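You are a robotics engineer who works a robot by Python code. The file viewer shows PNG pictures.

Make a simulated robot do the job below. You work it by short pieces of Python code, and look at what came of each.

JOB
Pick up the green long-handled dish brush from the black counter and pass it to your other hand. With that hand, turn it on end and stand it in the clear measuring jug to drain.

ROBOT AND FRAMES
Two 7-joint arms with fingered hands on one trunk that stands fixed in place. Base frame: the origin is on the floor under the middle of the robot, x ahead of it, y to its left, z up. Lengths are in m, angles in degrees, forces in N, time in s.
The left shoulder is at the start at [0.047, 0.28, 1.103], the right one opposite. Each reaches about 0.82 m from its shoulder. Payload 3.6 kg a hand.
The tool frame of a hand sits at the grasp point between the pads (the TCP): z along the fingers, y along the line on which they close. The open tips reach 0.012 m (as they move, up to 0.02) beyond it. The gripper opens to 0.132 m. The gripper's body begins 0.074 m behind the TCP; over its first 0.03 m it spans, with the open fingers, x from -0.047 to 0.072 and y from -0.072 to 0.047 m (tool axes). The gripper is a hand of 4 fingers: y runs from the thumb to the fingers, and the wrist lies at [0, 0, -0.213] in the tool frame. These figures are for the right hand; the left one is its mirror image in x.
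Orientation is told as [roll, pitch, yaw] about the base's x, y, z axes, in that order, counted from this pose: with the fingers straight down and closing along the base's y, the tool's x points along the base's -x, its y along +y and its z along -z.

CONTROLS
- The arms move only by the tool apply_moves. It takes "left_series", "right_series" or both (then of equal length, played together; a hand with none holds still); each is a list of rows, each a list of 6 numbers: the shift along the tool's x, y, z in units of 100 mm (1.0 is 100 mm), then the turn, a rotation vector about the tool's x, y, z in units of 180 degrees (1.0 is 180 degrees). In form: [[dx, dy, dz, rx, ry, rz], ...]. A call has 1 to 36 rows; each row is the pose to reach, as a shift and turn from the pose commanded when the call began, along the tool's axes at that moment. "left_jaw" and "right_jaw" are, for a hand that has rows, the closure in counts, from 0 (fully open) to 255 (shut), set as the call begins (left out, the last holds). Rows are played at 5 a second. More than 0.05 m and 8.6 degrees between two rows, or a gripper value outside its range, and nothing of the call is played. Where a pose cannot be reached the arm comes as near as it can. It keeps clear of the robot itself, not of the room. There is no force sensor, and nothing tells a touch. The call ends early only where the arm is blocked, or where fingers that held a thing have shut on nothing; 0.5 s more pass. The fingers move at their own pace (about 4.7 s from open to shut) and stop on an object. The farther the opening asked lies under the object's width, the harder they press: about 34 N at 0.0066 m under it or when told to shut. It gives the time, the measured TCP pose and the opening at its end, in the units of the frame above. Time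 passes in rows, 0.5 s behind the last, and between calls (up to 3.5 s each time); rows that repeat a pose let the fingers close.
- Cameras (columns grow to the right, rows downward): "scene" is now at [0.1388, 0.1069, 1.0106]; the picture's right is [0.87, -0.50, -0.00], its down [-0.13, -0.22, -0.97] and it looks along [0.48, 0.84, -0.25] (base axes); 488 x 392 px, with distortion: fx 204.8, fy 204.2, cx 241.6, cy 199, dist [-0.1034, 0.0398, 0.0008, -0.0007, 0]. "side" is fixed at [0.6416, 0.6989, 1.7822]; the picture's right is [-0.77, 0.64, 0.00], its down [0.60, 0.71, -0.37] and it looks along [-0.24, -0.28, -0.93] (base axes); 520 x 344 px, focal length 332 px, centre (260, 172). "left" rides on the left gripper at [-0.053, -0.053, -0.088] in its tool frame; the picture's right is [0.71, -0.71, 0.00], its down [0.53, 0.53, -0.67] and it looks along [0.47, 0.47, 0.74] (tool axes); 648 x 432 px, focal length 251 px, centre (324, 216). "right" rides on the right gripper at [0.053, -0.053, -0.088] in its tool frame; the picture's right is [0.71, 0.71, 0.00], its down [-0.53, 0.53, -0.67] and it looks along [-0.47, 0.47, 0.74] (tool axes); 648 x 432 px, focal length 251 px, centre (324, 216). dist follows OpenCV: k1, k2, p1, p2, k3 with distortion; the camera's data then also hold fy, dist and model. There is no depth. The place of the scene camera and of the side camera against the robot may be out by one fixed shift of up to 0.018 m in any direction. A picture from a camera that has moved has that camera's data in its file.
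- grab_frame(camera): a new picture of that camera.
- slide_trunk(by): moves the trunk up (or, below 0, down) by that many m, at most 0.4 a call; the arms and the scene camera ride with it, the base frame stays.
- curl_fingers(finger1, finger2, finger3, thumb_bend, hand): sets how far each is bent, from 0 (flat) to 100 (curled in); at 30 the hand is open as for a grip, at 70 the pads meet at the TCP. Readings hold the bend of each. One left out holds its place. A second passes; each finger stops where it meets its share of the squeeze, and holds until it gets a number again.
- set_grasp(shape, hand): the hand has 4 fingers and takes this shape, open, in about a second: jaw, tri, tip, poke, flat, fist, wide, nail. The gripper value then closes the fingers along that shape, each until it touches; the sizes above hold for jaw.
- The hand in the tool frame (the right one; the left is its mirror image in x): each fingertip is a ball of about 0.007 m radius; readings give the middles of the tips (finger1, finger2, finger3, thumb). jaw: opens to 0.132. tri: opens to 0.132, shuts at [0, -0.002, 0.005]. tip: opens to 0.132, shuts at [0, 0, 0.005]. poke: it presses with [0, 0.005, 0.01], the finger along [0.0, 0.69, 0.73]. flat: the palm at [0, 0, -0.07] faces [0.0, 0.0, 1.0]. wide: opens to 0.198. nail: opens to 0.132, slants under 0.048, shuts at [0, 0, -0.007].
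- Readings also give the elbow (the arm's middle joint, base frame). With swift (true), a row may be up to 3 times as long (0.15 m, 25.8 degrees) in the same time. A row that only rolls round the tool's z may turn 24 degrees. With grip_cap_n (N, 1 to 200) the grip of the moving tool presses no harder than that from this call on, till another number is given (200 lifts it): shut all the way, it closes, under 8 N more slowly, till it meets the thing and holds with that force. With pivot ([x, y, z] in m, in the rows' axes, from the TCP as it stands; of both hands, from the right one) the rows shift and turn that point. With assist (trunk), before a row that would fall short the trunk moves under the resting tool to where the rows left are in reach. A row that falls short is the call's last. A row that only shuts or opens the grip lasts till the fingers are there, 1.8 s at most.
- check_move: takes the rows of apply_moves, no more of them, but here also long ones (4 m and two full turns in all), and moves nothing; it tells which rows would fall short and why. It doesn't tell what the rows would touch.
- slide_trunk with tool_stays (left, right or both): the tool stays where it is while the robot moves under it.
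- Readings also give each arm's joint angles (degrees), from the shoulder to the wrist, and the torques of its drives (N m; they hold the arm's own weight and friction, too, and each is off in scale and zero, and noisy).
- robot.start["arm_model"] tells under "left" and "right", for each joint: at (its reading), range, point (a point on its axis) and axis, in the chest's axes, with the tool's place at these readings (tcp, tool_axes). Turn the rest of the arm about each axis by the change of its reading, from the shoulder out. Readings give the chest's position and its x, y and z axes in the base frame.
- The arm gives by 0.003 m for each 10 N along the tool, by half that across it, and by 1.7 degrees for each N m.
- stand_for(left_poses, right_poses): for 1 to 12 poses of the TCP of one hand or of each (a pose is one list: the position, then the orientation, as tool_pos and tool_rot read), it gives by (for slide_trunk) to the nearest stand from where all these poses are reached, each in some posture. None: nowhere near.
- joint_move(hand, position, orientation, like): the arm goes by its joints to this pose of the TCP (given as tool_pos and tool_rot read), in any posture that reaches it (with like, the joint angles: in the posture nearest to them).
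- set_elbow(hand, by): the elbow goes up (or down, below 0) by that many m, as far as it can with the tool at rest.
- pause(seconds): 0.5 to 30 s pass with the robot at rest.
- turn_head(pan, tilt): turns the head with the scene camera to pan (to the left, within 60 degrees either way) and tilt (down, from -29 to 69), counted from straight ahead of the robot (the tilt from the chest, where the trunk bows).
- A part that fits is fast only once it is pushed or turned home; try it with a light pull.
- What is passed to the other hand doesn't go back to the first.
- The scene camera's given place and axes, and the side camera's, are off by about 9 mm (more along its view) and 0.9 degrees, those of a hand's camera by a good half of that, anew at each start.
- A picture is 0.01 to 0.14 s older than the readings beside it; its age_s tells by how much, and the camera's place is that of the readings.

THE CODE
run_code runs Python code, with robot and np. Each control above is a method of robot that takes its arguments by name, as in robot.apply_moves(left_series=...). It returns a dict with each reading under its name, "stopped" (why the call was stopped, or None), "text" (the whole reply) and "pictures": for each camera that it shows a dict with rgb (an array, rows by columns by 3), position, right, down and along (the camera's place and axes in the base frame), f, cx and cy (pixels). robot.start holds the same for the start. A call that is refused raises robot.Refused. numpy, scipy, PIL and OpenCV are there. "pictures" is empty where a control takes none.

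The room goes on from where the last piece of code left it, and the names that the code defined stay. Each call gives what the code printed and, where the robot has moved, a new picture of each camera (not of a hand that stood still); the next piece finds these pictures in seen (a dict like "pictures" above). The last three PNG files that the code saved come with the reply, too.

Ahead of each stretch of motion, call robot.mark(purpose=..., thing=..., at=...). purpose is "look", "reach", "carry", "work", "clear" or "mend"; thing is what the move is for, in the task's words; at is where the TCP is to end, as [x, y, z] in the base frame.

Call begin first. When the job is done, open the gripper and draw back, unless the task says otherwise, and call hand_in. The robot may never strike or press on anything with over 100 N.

Request:
begin()

```text
The code runs in /workdir/runs/start0.
clock: 0.0
left_tool_pos: [0.3634, 0.4734, 1.0826]
left_tool_rot: [0.0, 0.0, 0.0]
left_grip_width: 0.1318
left_shape: jaw
left_bend: [30.0, 30.0, 30.0, 30.0]
left_fingertips: [[-0.0733, 0.0006, 0.005], [0.0, 0.0727, 0.0049], [0.0724, 0.0003, 0.0051], [-0.0001, -0.0734, 0.0047]]
left_joint angles: [52.9, 95.7, -19.3, 103.6, -72.6, 114.7, -60.4]
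left_joint torques: [7.29, 7.8, 5.67, -1.26, -0.03, -0.06, -0.04]
left_elbow: [0.1255, 0.5779, 1.1693]
right_tool_pos: [0.415, 0.0567, 1.1155]
right_tool_rot: [0.0, -0.1, 0.1]
right_grip_width: 0.1318
right_shape: jaw
right_bend: [30.0, 30.0, 30.0, 30.0]
right_fingertips: [[0.0718, -0.0006, 0.0058], [0.0, 0.0726, 0.0049], [-0.0723, -0.0003, 0.0049], [0.0003, -0.0725, 0.0048]]
right_joint angles: [108.9, 12.8, -49.3, 66.5, 94.8, -115.2, -9.7]
right_joint torques: [16.49, 6.8, 3.71, -0.06, 0.0, -0.11, 0.12]
right_elbow: [0.3424, -0.1971, 1.207]
trunk travel left (down, up): [-0.373, 0.303]
chest position: [0.0117, 0.0009, 1.0963]
chest axes: [[0.9987, 0.0, -0.0511], [0.0, 1.0, -0.0001], [0.0511, 0.0001, 0.9987]]
head pan, tilt: [60.2, 14.7]
at 0 s; pictures: scene, right, left, side
```

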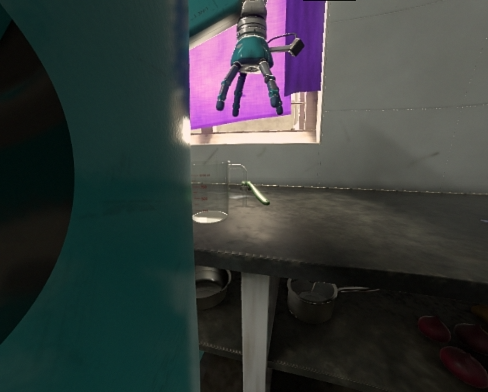

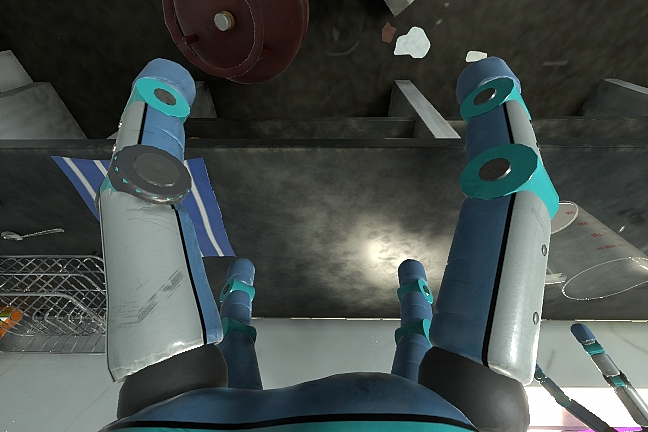

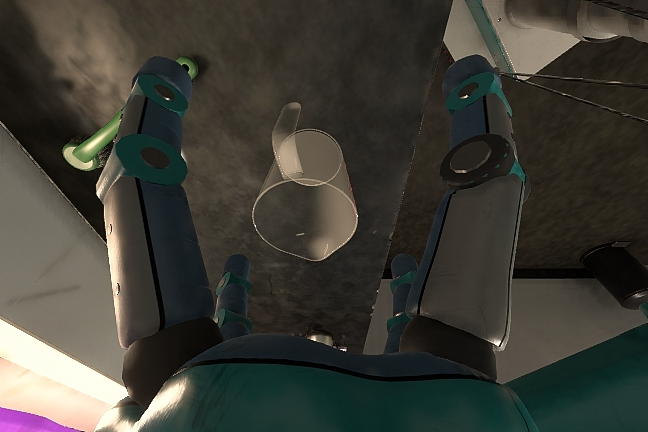

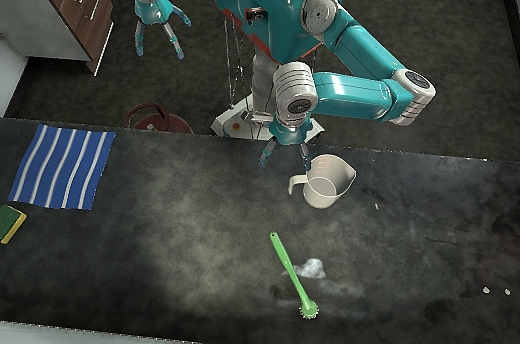

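```python
import json
from PIL import Image
s=robot.start
for k,v in s.items():
    if k not in('pictures','text'): print(k,v)
for n,p in s['pictures'].items():
    print(n,{k:(v if k!='rgb' else v.shape) for k,v in p.items()})
def save(p,name,box=None,sc=3):
    im=Image.fromarray(np.asarray(p['rgb']).astype(np.uint8))
    if box: im=im.crop(box)
    im=im.resize((int(im.width*sc),int(im.height*sc)),Image.BICUBIC); im.save(name)
save(s['pictures']['side'],'side.png',sc=3)
save(s['pictures']['left'],'left.png',sc=2.4)
save(s['pictures']['scene'],'scene.png',box=(160,120,340,260),sc=7)
```

```text
stopped None
clock 0.0
left_tool_pos [0.3634, 0.4734, 1.0826]
left_tool_rot [0.0, 0.0, 0.0]
left_grip_width 0.1318
left_shape jaw
left_bend [30.0, 30.0, 30.0, 30.0]
left_fingertips [[-0.0733, 0.0006, 0.005], [0.0, 0.0727, 0.0049], [0.0724, 0.0003, 0.0051], [-0.0001, -0.0734, 0.0047]]
left_joint angles [52.9, 95.7, -19.3, 103.6, -72.6, 114.7, -60.4]
left_joint torques [7.29, 7.8, 5.67, -1.26, -0.03, -0.06, -0.04]
left_elbow [0.1255, 0.5779, 1.1693]
right_tool_pos [0.415, 0.0567, 1.1155]
right_tool_rot [0.0, -0.1, 0.1]
right_grip_width 0.1318
right_shape jaw
right_bend [30.0, 30.0, 30.0, 30.0]
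right_fingertips [[0.0718, -0.0006, 0.0058], [0.0, 0.0726, 0.0049], [-0.0723, -0.0003, 0.0049], [0.0003, -0.0725, 0.0048]]
right_joint angles [108.9, 12.8, -49.3, 66.5, 94.8, -115.2, -9.7]
right_joint torques [16.49, 6.8, 3.71, -0.06, 0.0, -0.11, 0.12]
right_elbow [0.3424, -0.1971, 1.207]
trunk travel left (down, up) [-0.373, 0.303]
chest position [0.0117, 0.0009, 1.0963]
chest axes [[0.9987, 0.0, -0.0511], [0.0, 1.0, -0.0001], [0.0511, 0.0001, 0.9987]]
head pan, tilt [60.2, 14.7]
arm_model {'left': {'at': [52.9, 95.67, -19.3, 103.57, -72.58, 114.72, -60.35], 'range': [[-66.0, 170.0], [-23.0, 147.0], [-147.0, 147.0], [2.0, 144.0], [-164.0, 164.0], [-115.0, 115.0], [-172.0, 172.0]], 'point': [[0.019, 0.2145, 0.0015], [0.035, 0.2802, 0.0091], [0.0499, 0.3711, 0.0255], [0.1088, 0.5767, 0.0786], [0.1896, 0.5613, 0.1293], [0.3398, 0.4732, 0.2191], [0.3426, 0.4732, 0.1642]], 'axis': [[0.0002, -0.9553, -0.2956], [0.6025, -0.2358, 0.7625], [-0.1591, -0.9717, -0.1747], [0.539, 0.0628, -0.84], [-0.7667, 0.4494, -0.4584], [0.4941, 0.869, 0.0256], [-0.0516, 0.0, 0.9987]], 'slides': [False, False, False, False, False, False, False], 'tcp': [0.3508, 0.4732, 0.0065], 'tool_axes': [[-0.9987, 0.0001, -0.0516], [0.0001, 1.0, 0.0], [0.0516, 0.0, -0.9987]]}, 'right': {'at': [108.94, 12.79, -49.32, 66.52, 94.77, -115.2, -9.73], 'range': [[-66.0, 170.0], [-23.0, 147.0], [-147.0, 147.0], [2.0, 144.0], [-164.0, 164.0], [-115.0, 115.0], [-172.0, 172.0]], 'point': [[0.019, -0.2147, 0.0014], [0.038, -0.2748, 0.0269], [0.1263, -0.259, 0.0538], [0.3244, -0.1959, 0.1267], [0.3648, -0.1197, 0.1702], [0.3904, 0.055, 0.2551], [0.3933, 0.055, 0.2001]], 'axis': [[-0.0002, -0.9554, 0.2954], [0.3253, -0.2795, -0.9034], [0.9428, 0.1689, 0.2873], [-0.1996, -0.4042, 0.8926], [0.131, 0.8918, 0.4331], [0.9843, -0.169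, 0.0503], [0.0511, 0.0001, -0.9987]], 'slides': [False, False, False, False, False, False, False], 'tcp': [0.4013, 0.055, 0.0424], 'tool_axes': [[-0.9987, 0.0, -0.0511], [0.0, 1.0, 0.0001], [0.0511, 0.0001, -0.9987]]}}
scene {'position': array([0.1388, 0.1069, 1.0106]), 'right': array([ 8.674e-01, -4.976e-01, -7.000e-04]), 'down': array([-0.1271, -0.2203, -0.9671]), 'along': array([ 0.4811,  0.839 , -0.2543]), 'f': 204.8, 'cx': 241.6, 'cy': 199.0, 'fy': 204.2, 'dist': array([-0.1034,  0.0398,  0.0008, -0.0007,  0.    ]), 'model': 'radial', 'age_s': 0.047, 'rgb': (392, 488, 3)}
right {'position': array([0.3625, 0.0018, 1.2031]), 'right': array([-0.7075,  0.7068,  0.0021]), 'down': array([0.5266, 0.5251, 0.6685]), 'along': array([ 0.4715,  0.474 , -0.7436]), 'f': 251.0, 'cx': 324.0, 'cy': 216.0, 'age_s': 0.02, 'rgb': (432, 648, 3)}
left {'position': array([0.4151, 0.4206, 1.1692]), 'right': array([-7.056e-01, -7.086e-01,  5.000e-04]), 'down': array([-0.5273,  0.5255,  0.6678]), 'along': array([-0.4734,  0.4709, -0.7444]), 'f': 251.0, 'cx': 324.0, 'cy': 216.0, 'age_s': 0.053, 'rgb': (432, 648, 3)}
side {'position': array([0.6416, 0.6989, 1.7822]), 'right': array([-0.765 ,  0.6441,  0.    ]), 'down': array([ 0.599 ,  0.7114, -0.3676]), 'along': array([-0.2368, -0.2812, -0.93  ]), 'f': 332.4, 'cx': 260.0, 'cy': 172.0, 'age_s': 0.036, 'rgb': (344, 520, 3)}
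at 0 s; pictures: side.png, left.png, scene.png
```

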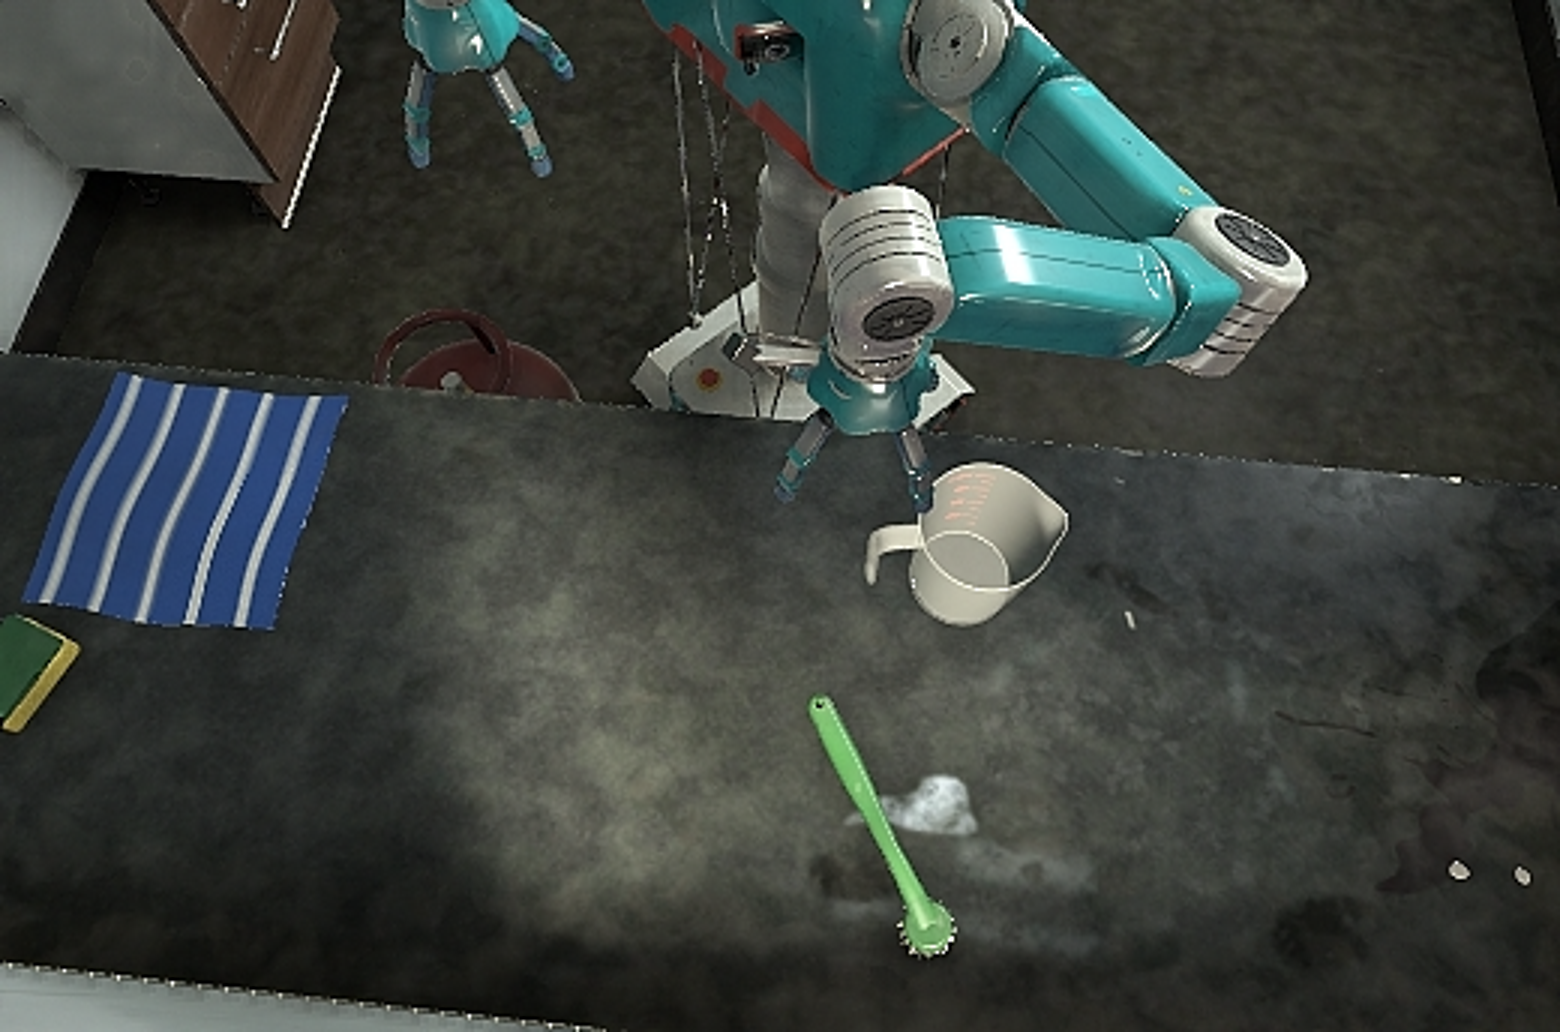

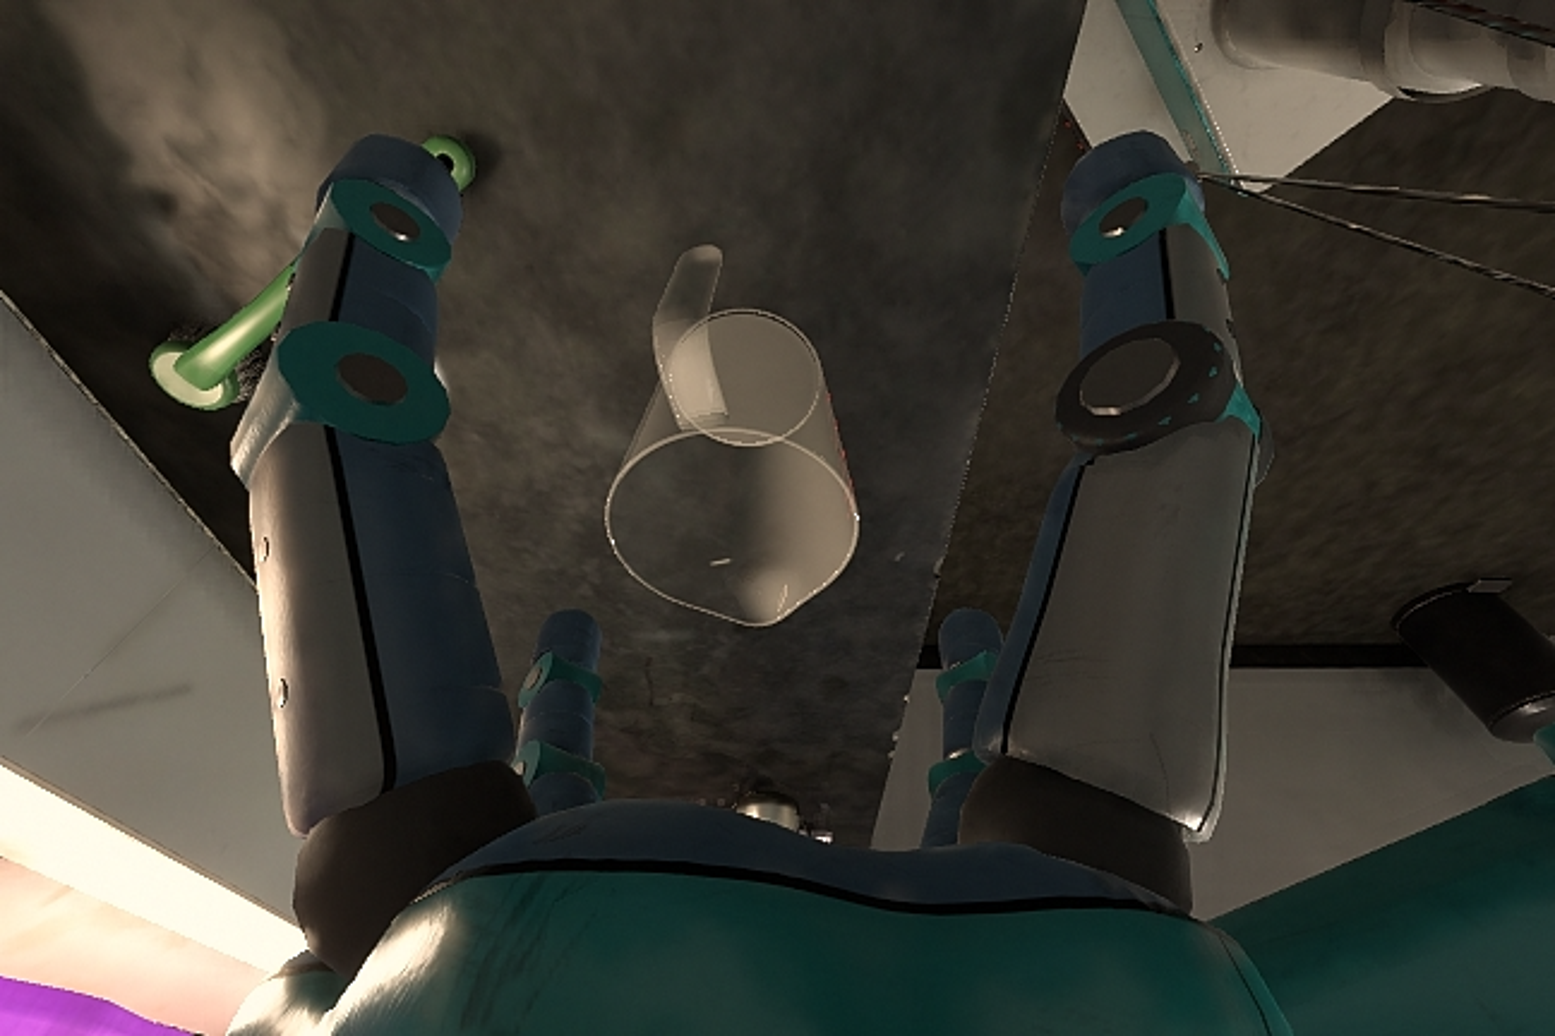

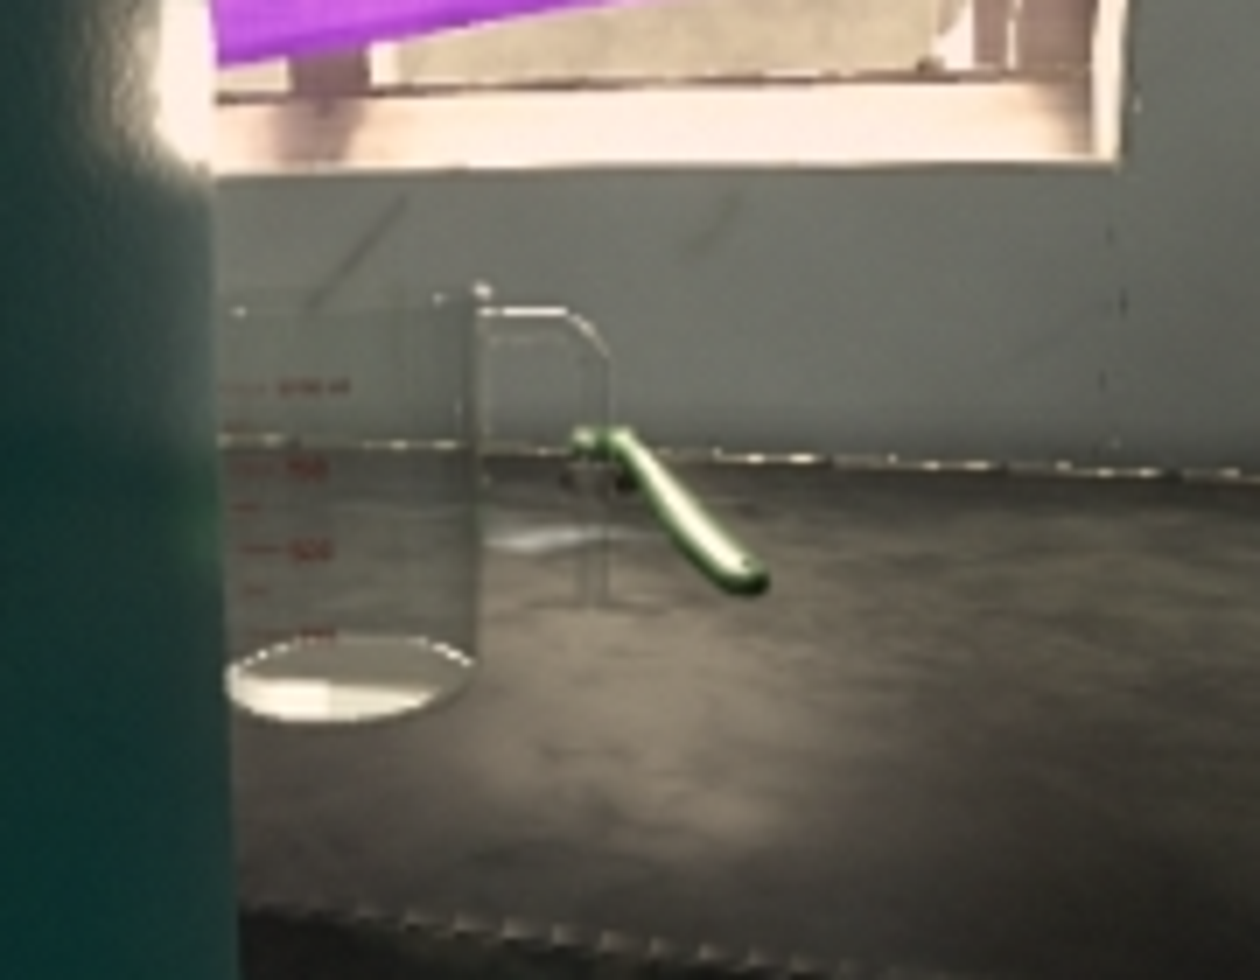

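```python
import cv2
from scipy.spatial.transform import Rotation as Ro
P0=s['pictures']
def ray(p,u,v):
    fx=p['f'];fy=p.get('fy',fx)
    if 'dist' in p:
        K=np.array([[fx,0,p['cx']],[0,fy,p['cy']],[0,0,1.]])
        x,y=cv2.undistortPoints(np.array([[[u,v]]],float),K,np.array(p['dist'],float))[0,0]
    else: x,y=(u-p['cx'])/fx,(v-p['cy'])/fy
    d=x*np.array(p['right'])+y*np.array(p['down'])+np.array(p['along'])
    return np.array(p['position']),d/np.linalg.norm(d)
def proj(p,X):
    X=np.atleast_2d(np.array(X,float))-p['position']
    c=np.stack([X@p['right'],X@p['down'],X@p['along']],1)
    x=c[:,0]/c[:,2];y=c[:,1]/c[:,2]
    if 'dist' in p:
        k1,k2,p1,p2,k3=p['dist'];r2=x*x+y*y;k=1+k1*r2+k2*r2**2+k3*r2**3
        x,y=x*k+2*p1*x*y+p2*(r2+2*x*x),y*k+p1*(r2+2*y*y)+2*p2*x*y
    return np.stack([p['cx']+p['f']*x,p['cy']+p.get('fy',p['f'])*y],1).squeeze()
def tri(*obs):
    A=np.zeros((3,3));b=np.zeros(3);rs=[]
    for p,u,v in obs:
        o,d=ray(p,u,v);M=np.eye(3)-np.outer(d,d);A+=M;b+=M@o;rs.append((o,M))
    X=np.linalg.solve(A,b)
    return X.round(4),[round(float(np.linalg.norm(M@(X-o))),4) for o,M in rs]
def onz(p,u,v,z):
    o,d=ray(p,u,v);return (o+d*(z-o[2])/d[2]).round(4)
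from PIL import ImageDraw
def zoom(p,name,box,sc,step=10,gam=1.0,pts=None):
    a=np.asarray(p['rgb']).astype(float)/255
    im=Image.fromarray((255*a**gam).astype(np.uint8)).crop(box)
    im=im.resize((int(im.width*sc),int(im.height*sc)),Image.BICUBIC);d=ImageDraw.Draw(im)
    for x in range((box[0]//step+1)*step,box[2],step):
        X=(x-box[0]+.5)*sc;d.line([(X,0),(X,8)],fill='yellow');d.text((X+2,8),str(x),fill='yellow')
        for y in range((box[1]//step+1)*step,box[3],step):
            Y=(y-box[1]+.5)*sc;d.ellipse([X-1,Y-1,X+1,Y+1],fill='yellow')
    for y in range((box[1]//step+1)*step,box[3],step):
        Y=(y-box[1]+.5)*sc;d.line([(0,Y),(8,Y)],fill='yellow');d.text((10,Y-5),str(y),fill='yellow')
    if pts is not None:
        for u,v in np.atleast_2d(proj(p,pts)):
            X=(u-box[0]+.5)*sc;Y=(v-box[1]+.5)*sc;d.ellipse([X-2,Y-2,X+2,Y+2],fill='red')
    im.save(name)
zoom(P0['side'],'a.png',(240,130,380,335),6)
zoom(P0['left'],'b.png',(50,40,380,280),4.5,gam=.8)
zoom(P0['right'],'c.png',(520,170,648,320),7,gam=.8)
```

```text
at 0 s; pictures: a.png, b.png, c.png
```

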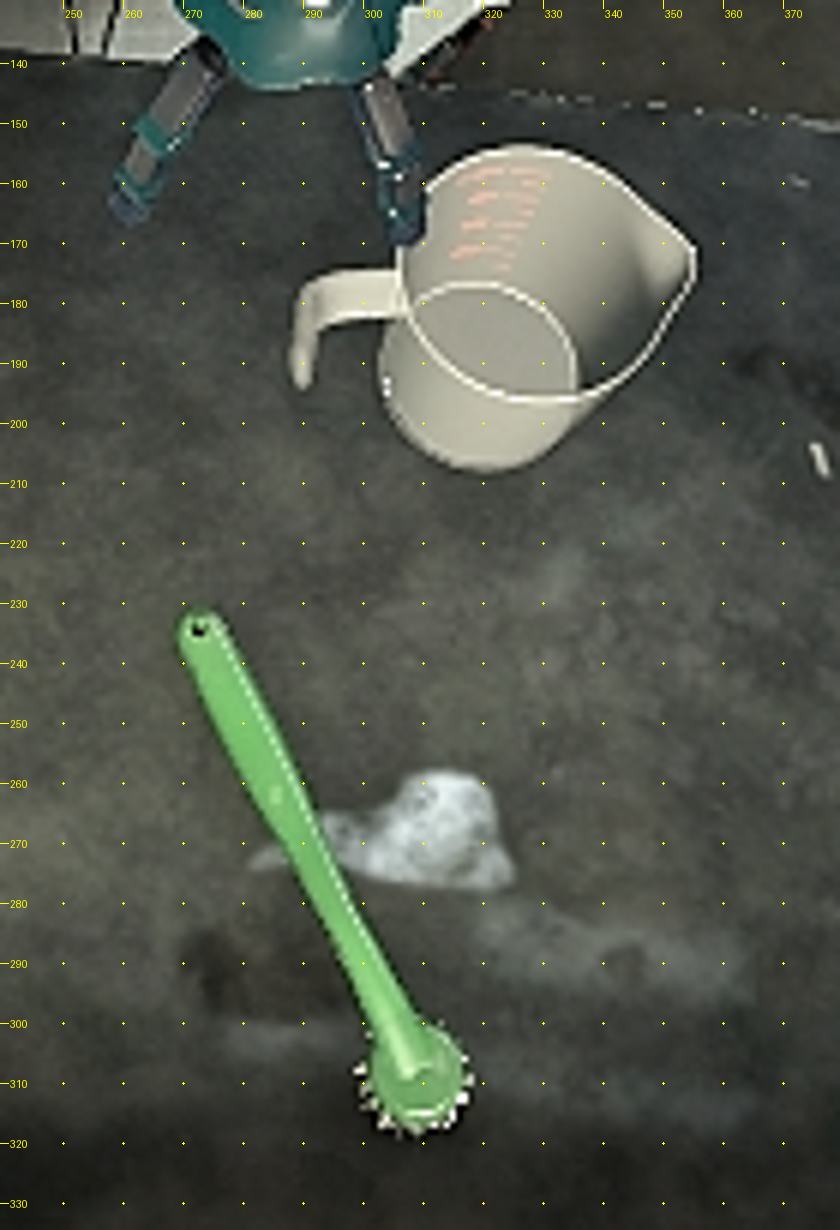

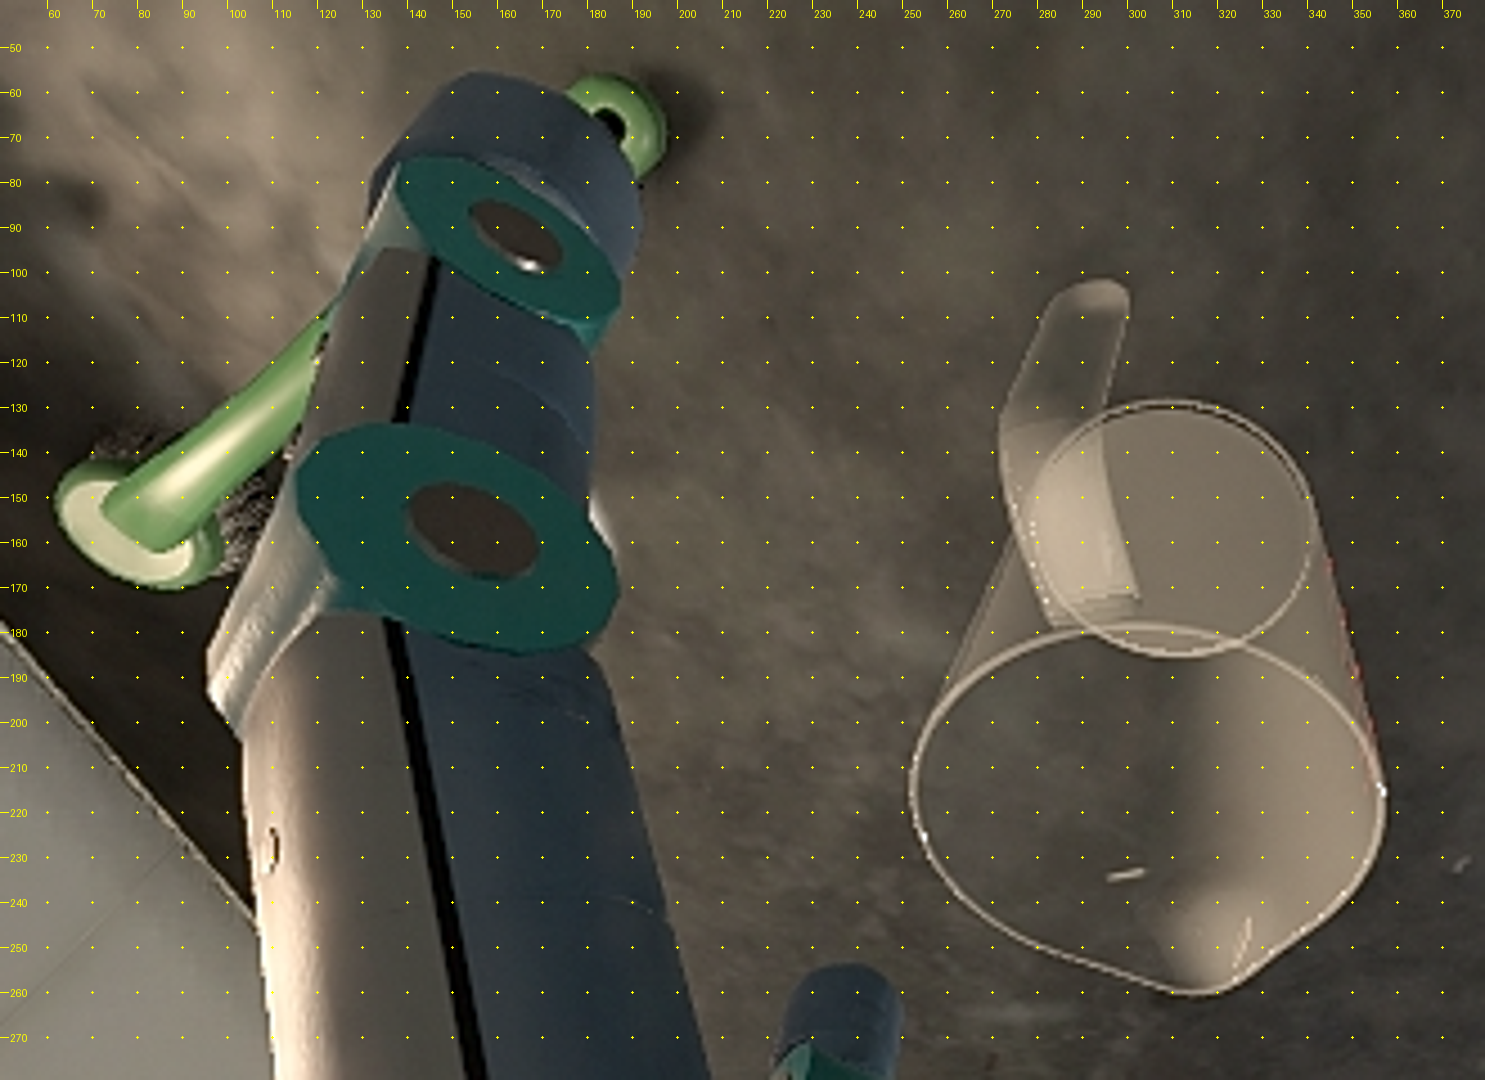

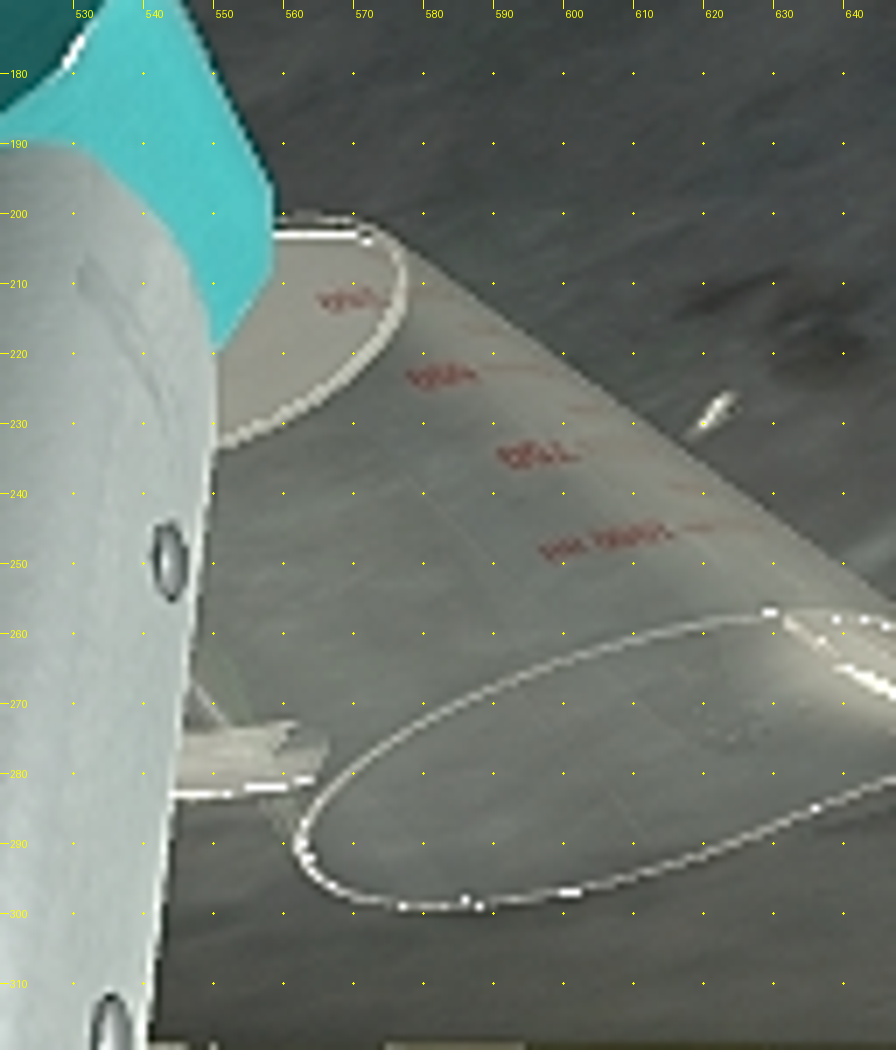

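```python
S,L,C,Rr=P0['side'],P0['left'],P0['scene'],P0['right']
print('hole',tri((S,272.6,234.2),(L,184.5,67.5),(C,266,200.5)), tri((S,272.6,234.2),(L,184.5,67.5)),tri((L,184.5,67.5),(C,266,200.5)))
print('head',tri((S,309,309),(L,78.5,157),(C,245,182)),tri((S,309,309),(L,78.5,157)),tri((L,78.5,157),(C,245,182)))
print('crumb',tri((S,376.2,206),(L,300,233.7),(Rr,622,228)))
print('handle end',tri((S,289.7,193.5),(L,293,105),(C,244.5,206)))
print('spout',tri((S,355,172),(L,317,260)))
from scipy.optimize import least_squares
def circ(obs,x0):
    def f(x):
        r=[]
        for p,u,v in obs:
            th=np.linspace(0,2*np.pi,1500);q=proj(p,np.stack([x[0]+x[3]*np.cos(th),x[1]+x[3]*np.sin(th),0*th+x[2]],1))
            r.append(np.min(np.linalg.norm(q-[u,v],axis=1)))
        return r
    o=least_squares(f,x0,diff_step=1e-3);return o.x.round(4),np.round(o.fun,1)
rim=[(L,252.5,215),(L,260,194),(L,280,181.5),(L,300,178.5),(L,330,185),(L,350,200),(L,357,217),(L,260,236.5),(L,280,250),(L,350,236),
(S,326,154.5),(S,311,161),(S,306,175),(S,312,189),(S,330,196),(S,345,191),(S,340,159),
(Rr,562.5,290),(Rr,580,299),(Rr,600,297),(Rr,580,271.5),(Rr,600,264),(Rr,620,258.5),(Rr,620,291)]
print(circ(rim,[.27,.6,.97,.055]))
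bot=[(L,310,129),(L,341,157),(L,311,184.5),(L,278,158),(L,290,134.5),(L,330,135.5),(L,330,179),(L,290,179),(S,318,177),(S,335.3,192),(S,320,207.5),(S,303,191),(Rr,577,210),(Rr,560,229),(Rr,565,201),(C,192.3,217),(C,228,215),(C,208,222.5),(C,210,210.7)]
print(circ(bot,[.27,.6,.83,.045]))
for h in('left','right'):
    R=np.diag([-1,1,-1.]);T=np.array(s[h+'_tool_pos'])+np.array(s[h+'_fingertips'])@R.T
    print(h,proj(S,T),proj(C,T) if h=='left' else '')
T=np.array(s['left_tool_pos'])+np.array(s['left_fingertips'])@R.T
T2=np.array(s['right_tool_pos'])+np.array(s['right_fingertips'])@R.T
zoom(S,'a.png',(120,0,340,200),6,pts=np.vstack([T,T2]))
zoom(C,'b.png',(190,60,310,230),7,pts=T,gam=.7)
zoom(L,'c.png',(100,30,540,330),3,step=20,pts=T)
```

```text
hole (array([0.4906, 0.5803, 0.8474]), [0.0075, 0.0104, 0.0052]) (array([0.4894, 0.5836, 0.8271]), [0.006, 0.006]) (array([0.4813, 0.5699, 0.8564]), [0.0039, 0.0039])
head (array([0.5446, 0.7877, 0.8623]), [0.0099, 0.0137, 0.0089]) (array([0.5454, 0.7951, 0.8411]), [0.0074, 0.0074]) (array([0.5254, 0.7563, 0.8779]), [0.0004, 0.0004])
crumb (array([0.1896, 0.7144, 0.8185]), [0.0099, 0.0035, 0.0121])
handle end (array([0.3794, 0.5211, 0.864 ]), [0.0085, 0.0104, 0.0052])
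spout (array([0.2378, 0.6125, 0.9624]), [0.0022, 0.0022])
(array([0.2965, 0.5698, 0.9699, 0.0571]), array([1.9, 0.2, 0.8, 0.7, 0.6, 1. , 1. , 1.1, 1.4, 1. , 2.2, 0.8, 1.5,
       3.4, 3.3, 2.9, 2.5, 5.7, 0.5, 1.2, 0.7, 0.5, 1.5, 2.4]))
(array([0.2957, 0.569 , 0.8329, 0.0493]), array([0.8, 1.8, 2.7, 1.1, 0.9, 0.4, 2.2, 1.3, 3.8, 1. , 3.4, 1. , 5.5,
       0.5, 4.5, 2.1, 5.1, 3.6, 2.2]))
left [[265.15275768 161.72170794]
 [309.77298859 164.878254  ]
 [311.06227555 125.90835498]
 [268.35229459 122.31216001]] [[276.51895199 114.53104168]
 [231.16226015 115.97187167]
 [213.74221905 108.55668909]
 [270.6552139  105.40820411]]
right [[189.58386053  24.60360168]
 [183.27280548  55.41409918]
 [143.19969438  52.50459598]
 [151.58427699  21.71378949]]
at 0 s; pictures: a.png, b.png, c.png
```

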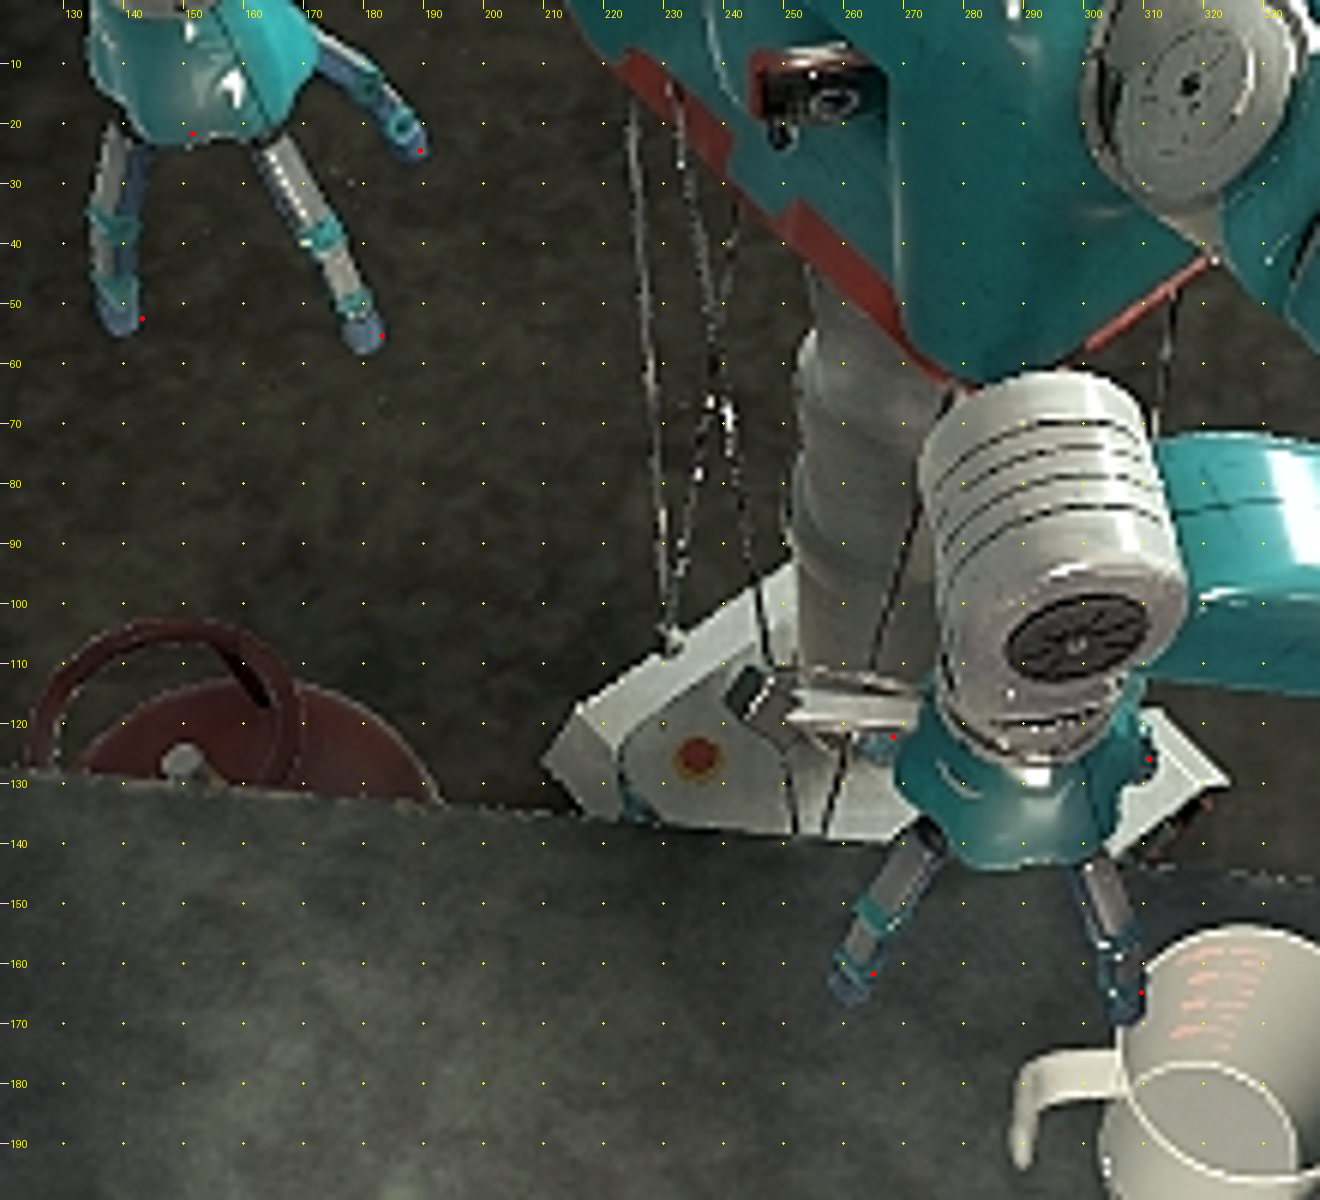

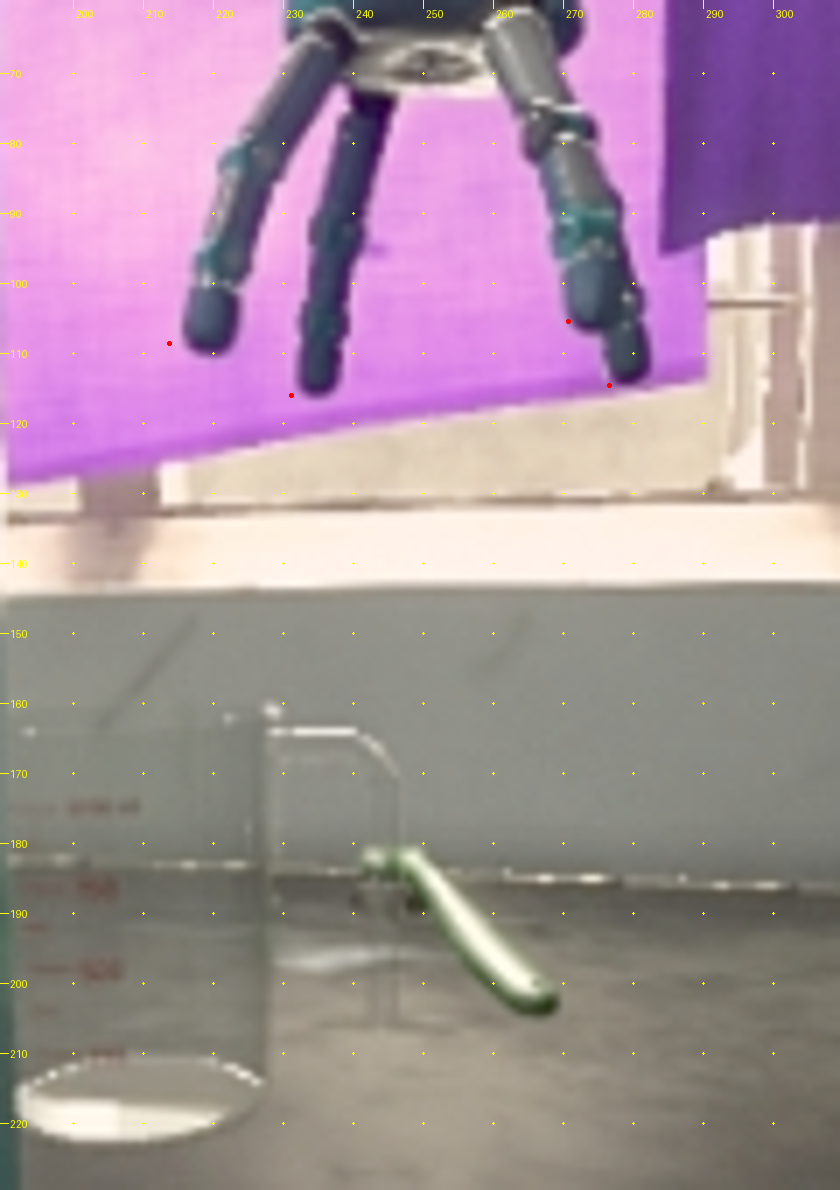

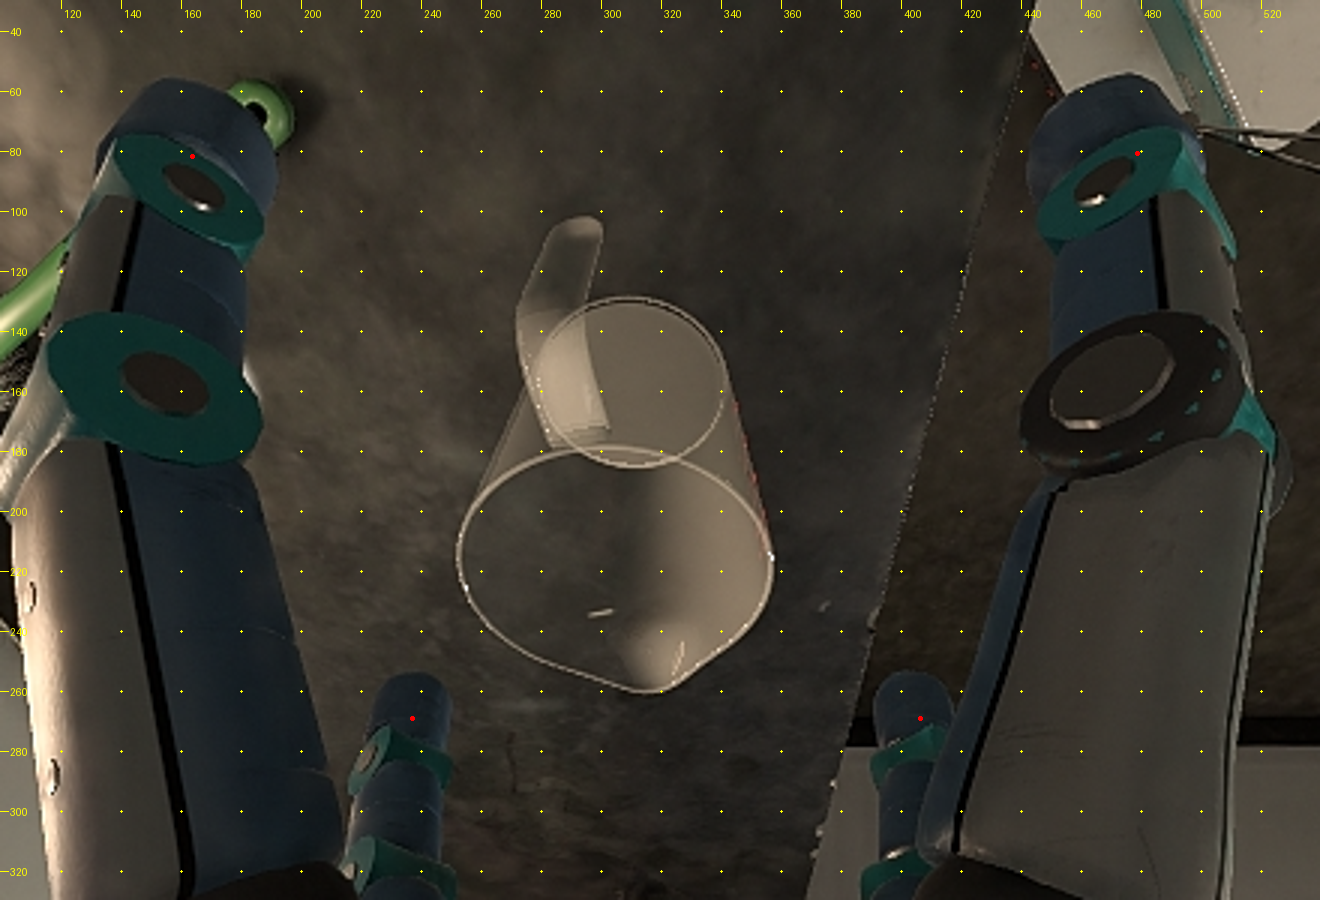

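```python
R0=np.diag([-1,1,-1.])
def rpy2R(r): return Ro.from_euler('xyz',r,degrees=True).as_matrix()@R0
def R2rpy(R): return Ro.from_matrix(R@R0.T).as_euler('xyz',degrees=True)
def unit(v): v=np.array(v,float);return v/np.linalg.norm(v)
def frame(z,y):
    z=unit(z);y=np.array(y,float);y=unit(y-z*(y@z));return np.stack([np.cross(y,z),y,z],1)
def pose(p,R): return [float(x) for x in list(p)+list(R2rpy(R))]
J=np.array([.296,.569]);sh=np.array([.047,-.28])
u=unit(J-sh)
for back in [0,0.03,0.06,0.09,0.12]:
    for z in [1.02,1.15]:
        R=frame([*u,0],[-u[1],u[0],0])
        try:
            r=robot.stand_for(right_poses=[pose([*(J-u*back),z],R)])
            print(back,z,r['text'][:300])
        except Exception as e: print(back,z,'ERR',e)
```

```text
code4:15: UserWarning: Gimbal lock detected. Setting third angle to zero since it is not possible to uniquely determine all angles.
  r=robot.stand_for(right_poses=[pose([*(J-u*back),z],R)])
0 1.02 by: None
0 1.15 by: None
0.03 1.02 by: None
0.03 1.15 by: None
0.06 1.02 by: None
0.06 1.15 by: None
0.09 1.02 by: None
0.09 1.15 by: None
0.12 1.02 by: None
0.12 1.15 by: None
at 0 s; pictures: scene, side
```

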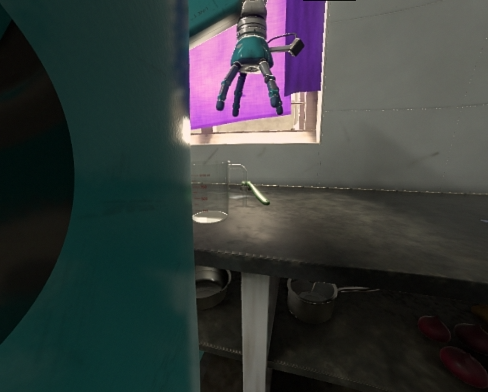

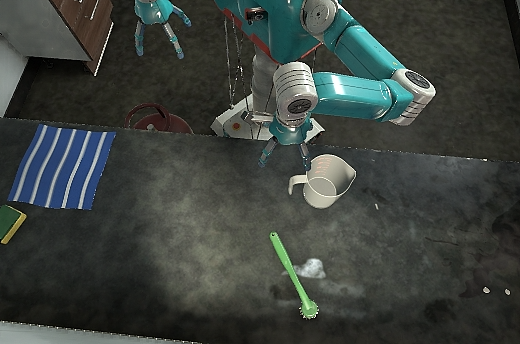

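```python
import warnings;warnings.filterwarnings('ignore')
from scipy.optimize import minimize
AM=s['arm_model']
def rot(a,t):
    K=np.array([[0,-a[2],a[1]],[a[2],0,-a[0]],[-a[1],a[0],0]]);return np.eye(3)+np.sin(t)*K+(1-np.cos(t))*K@K
CH=(np.array(s['chest position']),np.array(s['chest axes']).T)
_M={h:([unit(a) for a in AM[h]['axis']],np.array(AM[h]['point']),np.array(AM[h]['at']),np.array(AM[h]['tcp']),np.array(AM[h]['tool_axes']).T) for h in AM}
def fk(h,q,ch=None):
    ch=ch or CH
    ax,pt,at,tcp,TA=_M[h];R=ch[1].copy();t=ch[0].copy();pts=[]
    for i in range(7):
        pts.append(R@pt[i]+t)
        Q=rot(ax[i],np.radians(q[i]-at[i]));t=t+R@(pt[i]-Q@pt[i]);R=R@Q
    return R@tcp+t,R@TA,np.array(pts)
for h in AM: 
    p,R,pts=fk(h,AM[h]['at']);print(h,p.round(4),R.round(3),pts.round(3))
rng=np.random.default_rng(0)
for z in [1.0,1.1,1.2]:
    best=None
    for k in range(6):
        q0=np.array(AM['right']['at'])+rng.normal(0,20,7)
        o=minimize(lambda q:1000*np.linalg.norm(fk('right',q)[0]-[*J,z]),q0,bounds=AM['right']['range'])
        if best is None or o.fun<best.fun:best=o
    p,R,pts=fk('right',best.x);print(z,best.fun,best.x.round(1),p.round(3),R[:,2].round(2),pts[3].round(3))
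```

```text
left [0.3624 0.4741 1.0848] [[-1.  0.  0.]
 [ 0.  1. -0.]
 [-0. -0. -1.]] [[0.031 0.215 1.097]
 [0.047 0.281 1.104]
 [0.063 0.372 1.119]
 [0.124 0.578 1.169]
 [0.208 0.562 1.216]
 [0.362 0.474 1.298]
 [0.362 0.474 1.243]]
right [0.4146 0.0559 1.1181] [[-1.  0. -0.]
 [-0.  1.  0.]
 [-0. -0. -1.]] [[ 0.031 -0.214  1.097]
 [ 0.051 -0.274  1.121]
 [ 0.141 -0.258  1.144]
 [ 0.342 -0.195  1.206]
 [ 0.385 -0.119  1.248]
 [ 0.415  0.056  1.331]
 [ 0.415  0.056  1.276]]
1.0 115.28055600973535 [ 1.193e+02 -2.300e+01 -9.000e+01  4.910e+01 -1.000e-01 -5.800e+00
  2.070e+01] [0.286 0.458 1.028] [ 0.09  0.97 -0.25] [ 0.243 -0.027  1.152]
1.1 94.51466599680501 [133.  -23.  -90.   43.7   0.   -5.8 -54.8] [0.283 0.477 1.115] [ 0.14  0.98 -0.16] [ 0.211 -0.014  1.197]
1.2 84.00415025053127 [ 1.428e+02 -2.300e+01 -9.000e+01  3.670e+01 -1.000e-01 -5.800e+00
 -2.520e+01] [0.28  0.487 1.204] [ 0.19  0.98 -0.04] [ 0.182 -0.006  1.225]
at 0 s; pictures: none, as the robot has not moved
```

```python
def row(p0,Ra,p,R):
    return [float(x) for x in list(Ra.T@(np.array(p)-p0)*10)+list(Ro.from_matrix(Ra.T@R).as_rotvec()/np.pi)]
cmd={h:(np.array(s[h+'_tool_pos']),rpy2R(s[h+'_tool_rot'])) for h in AM}
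import time
for y in [.30,.36,.40,.43,.46]:
    for z in [1.03,1.15]:
        R=frame([0.0,1,-.2],[0,0,1])
        t=time.time()
        r=robot.stand_for(right_poses=[pose([.30,y,z],R)])
        print(y,z,r['text'][:300],round(time.time()-t,1))
r=robot.check_move(right_series=[row(*cmd['right'],[.3,.33,1.05],frame([0,1,-.2],[0,0,1]))]);print(r)
```

```text
0.3 1.03 by: 0.0 0.1
0.3 1.15 by: 0.0 0.1
0.36 1.03 by: -0.2 0.1
0.36 1.15 by: -0.1 0.1
0.4 1.03 by: None 0.1
0.4 1.15 by: None 0.1
0.43 1.03 by: None 0.1
0.43 1.15 by: None 0.1
0.46 1.03 by: None 0.1
0.46 1.15 by: None 0.1
{'stopped': None, 'text': 'every row is in reach\nright fingertips at the last pose, as now bent (base frame): [[0.228, 0.334, 1.051], [0.3, 0.348, 1.121], [0.372, 0.333, 1.051], [0.3, 0.319, 0.979]]', 'every row is in reach': '', 'right fingertips at the last pose, as now bent (base frame)': [[0.228, 0.334, 1.051], [0.3, 0.348, 1.121], [0.372, 0.333, 1.051], [0.3, 0.319, 0.979]], 'pictures': {}}
at 0 s; pictures: scene, side
```

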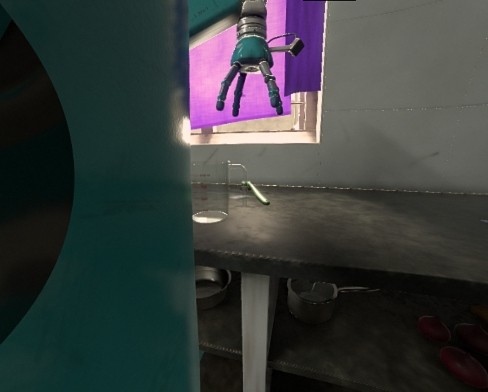

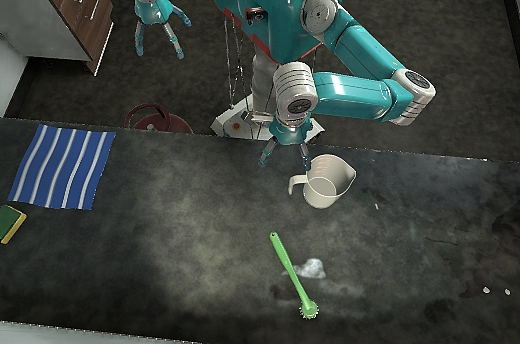

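```python
def dirv(az,el): az,el=np.radians([az,el]);return np.array([np.cos(az)*np.cos(el),np.sin(az)*np.cos(el),np.sin(el)])
def sf(**k):
    r=robot.stand_for(**k);return r.get('by')
t=time.time()
for z in [1.02,1.08,1.16]:
  for x in [.28,.33,.38]:
    res=[]
    for az in [60,70,80]:
        for el in [-12,0,12]:
            R=frame(dirv(az,el),[0,0,1]);last=None
            for y in np.arange(.36,.56,.02):
                b=sf(right_poses=[pose([x,y,z],R)])
                if b is None or b=='None':break
                last=(round(y,2),az,el,b)
            if last:res.append(last)
    print(z,x,sorted(res,reverse=True)[:4],round(time.time()-t))
```

```text
1.02 0.28 [] 1
1.02 0.33 [] 2
1.02 0.38 [] 3
1.08 0.28 [] 3
1.08 0.33 [] 4
1.08 0.38 [] 5
1.16 0.28 [] 6
1.16 0.33 [] 7
1.16 0.38 [(np.float64(0.36), 80, 0, -0.2)] 8
at 0 s; pictures: scene, side
```

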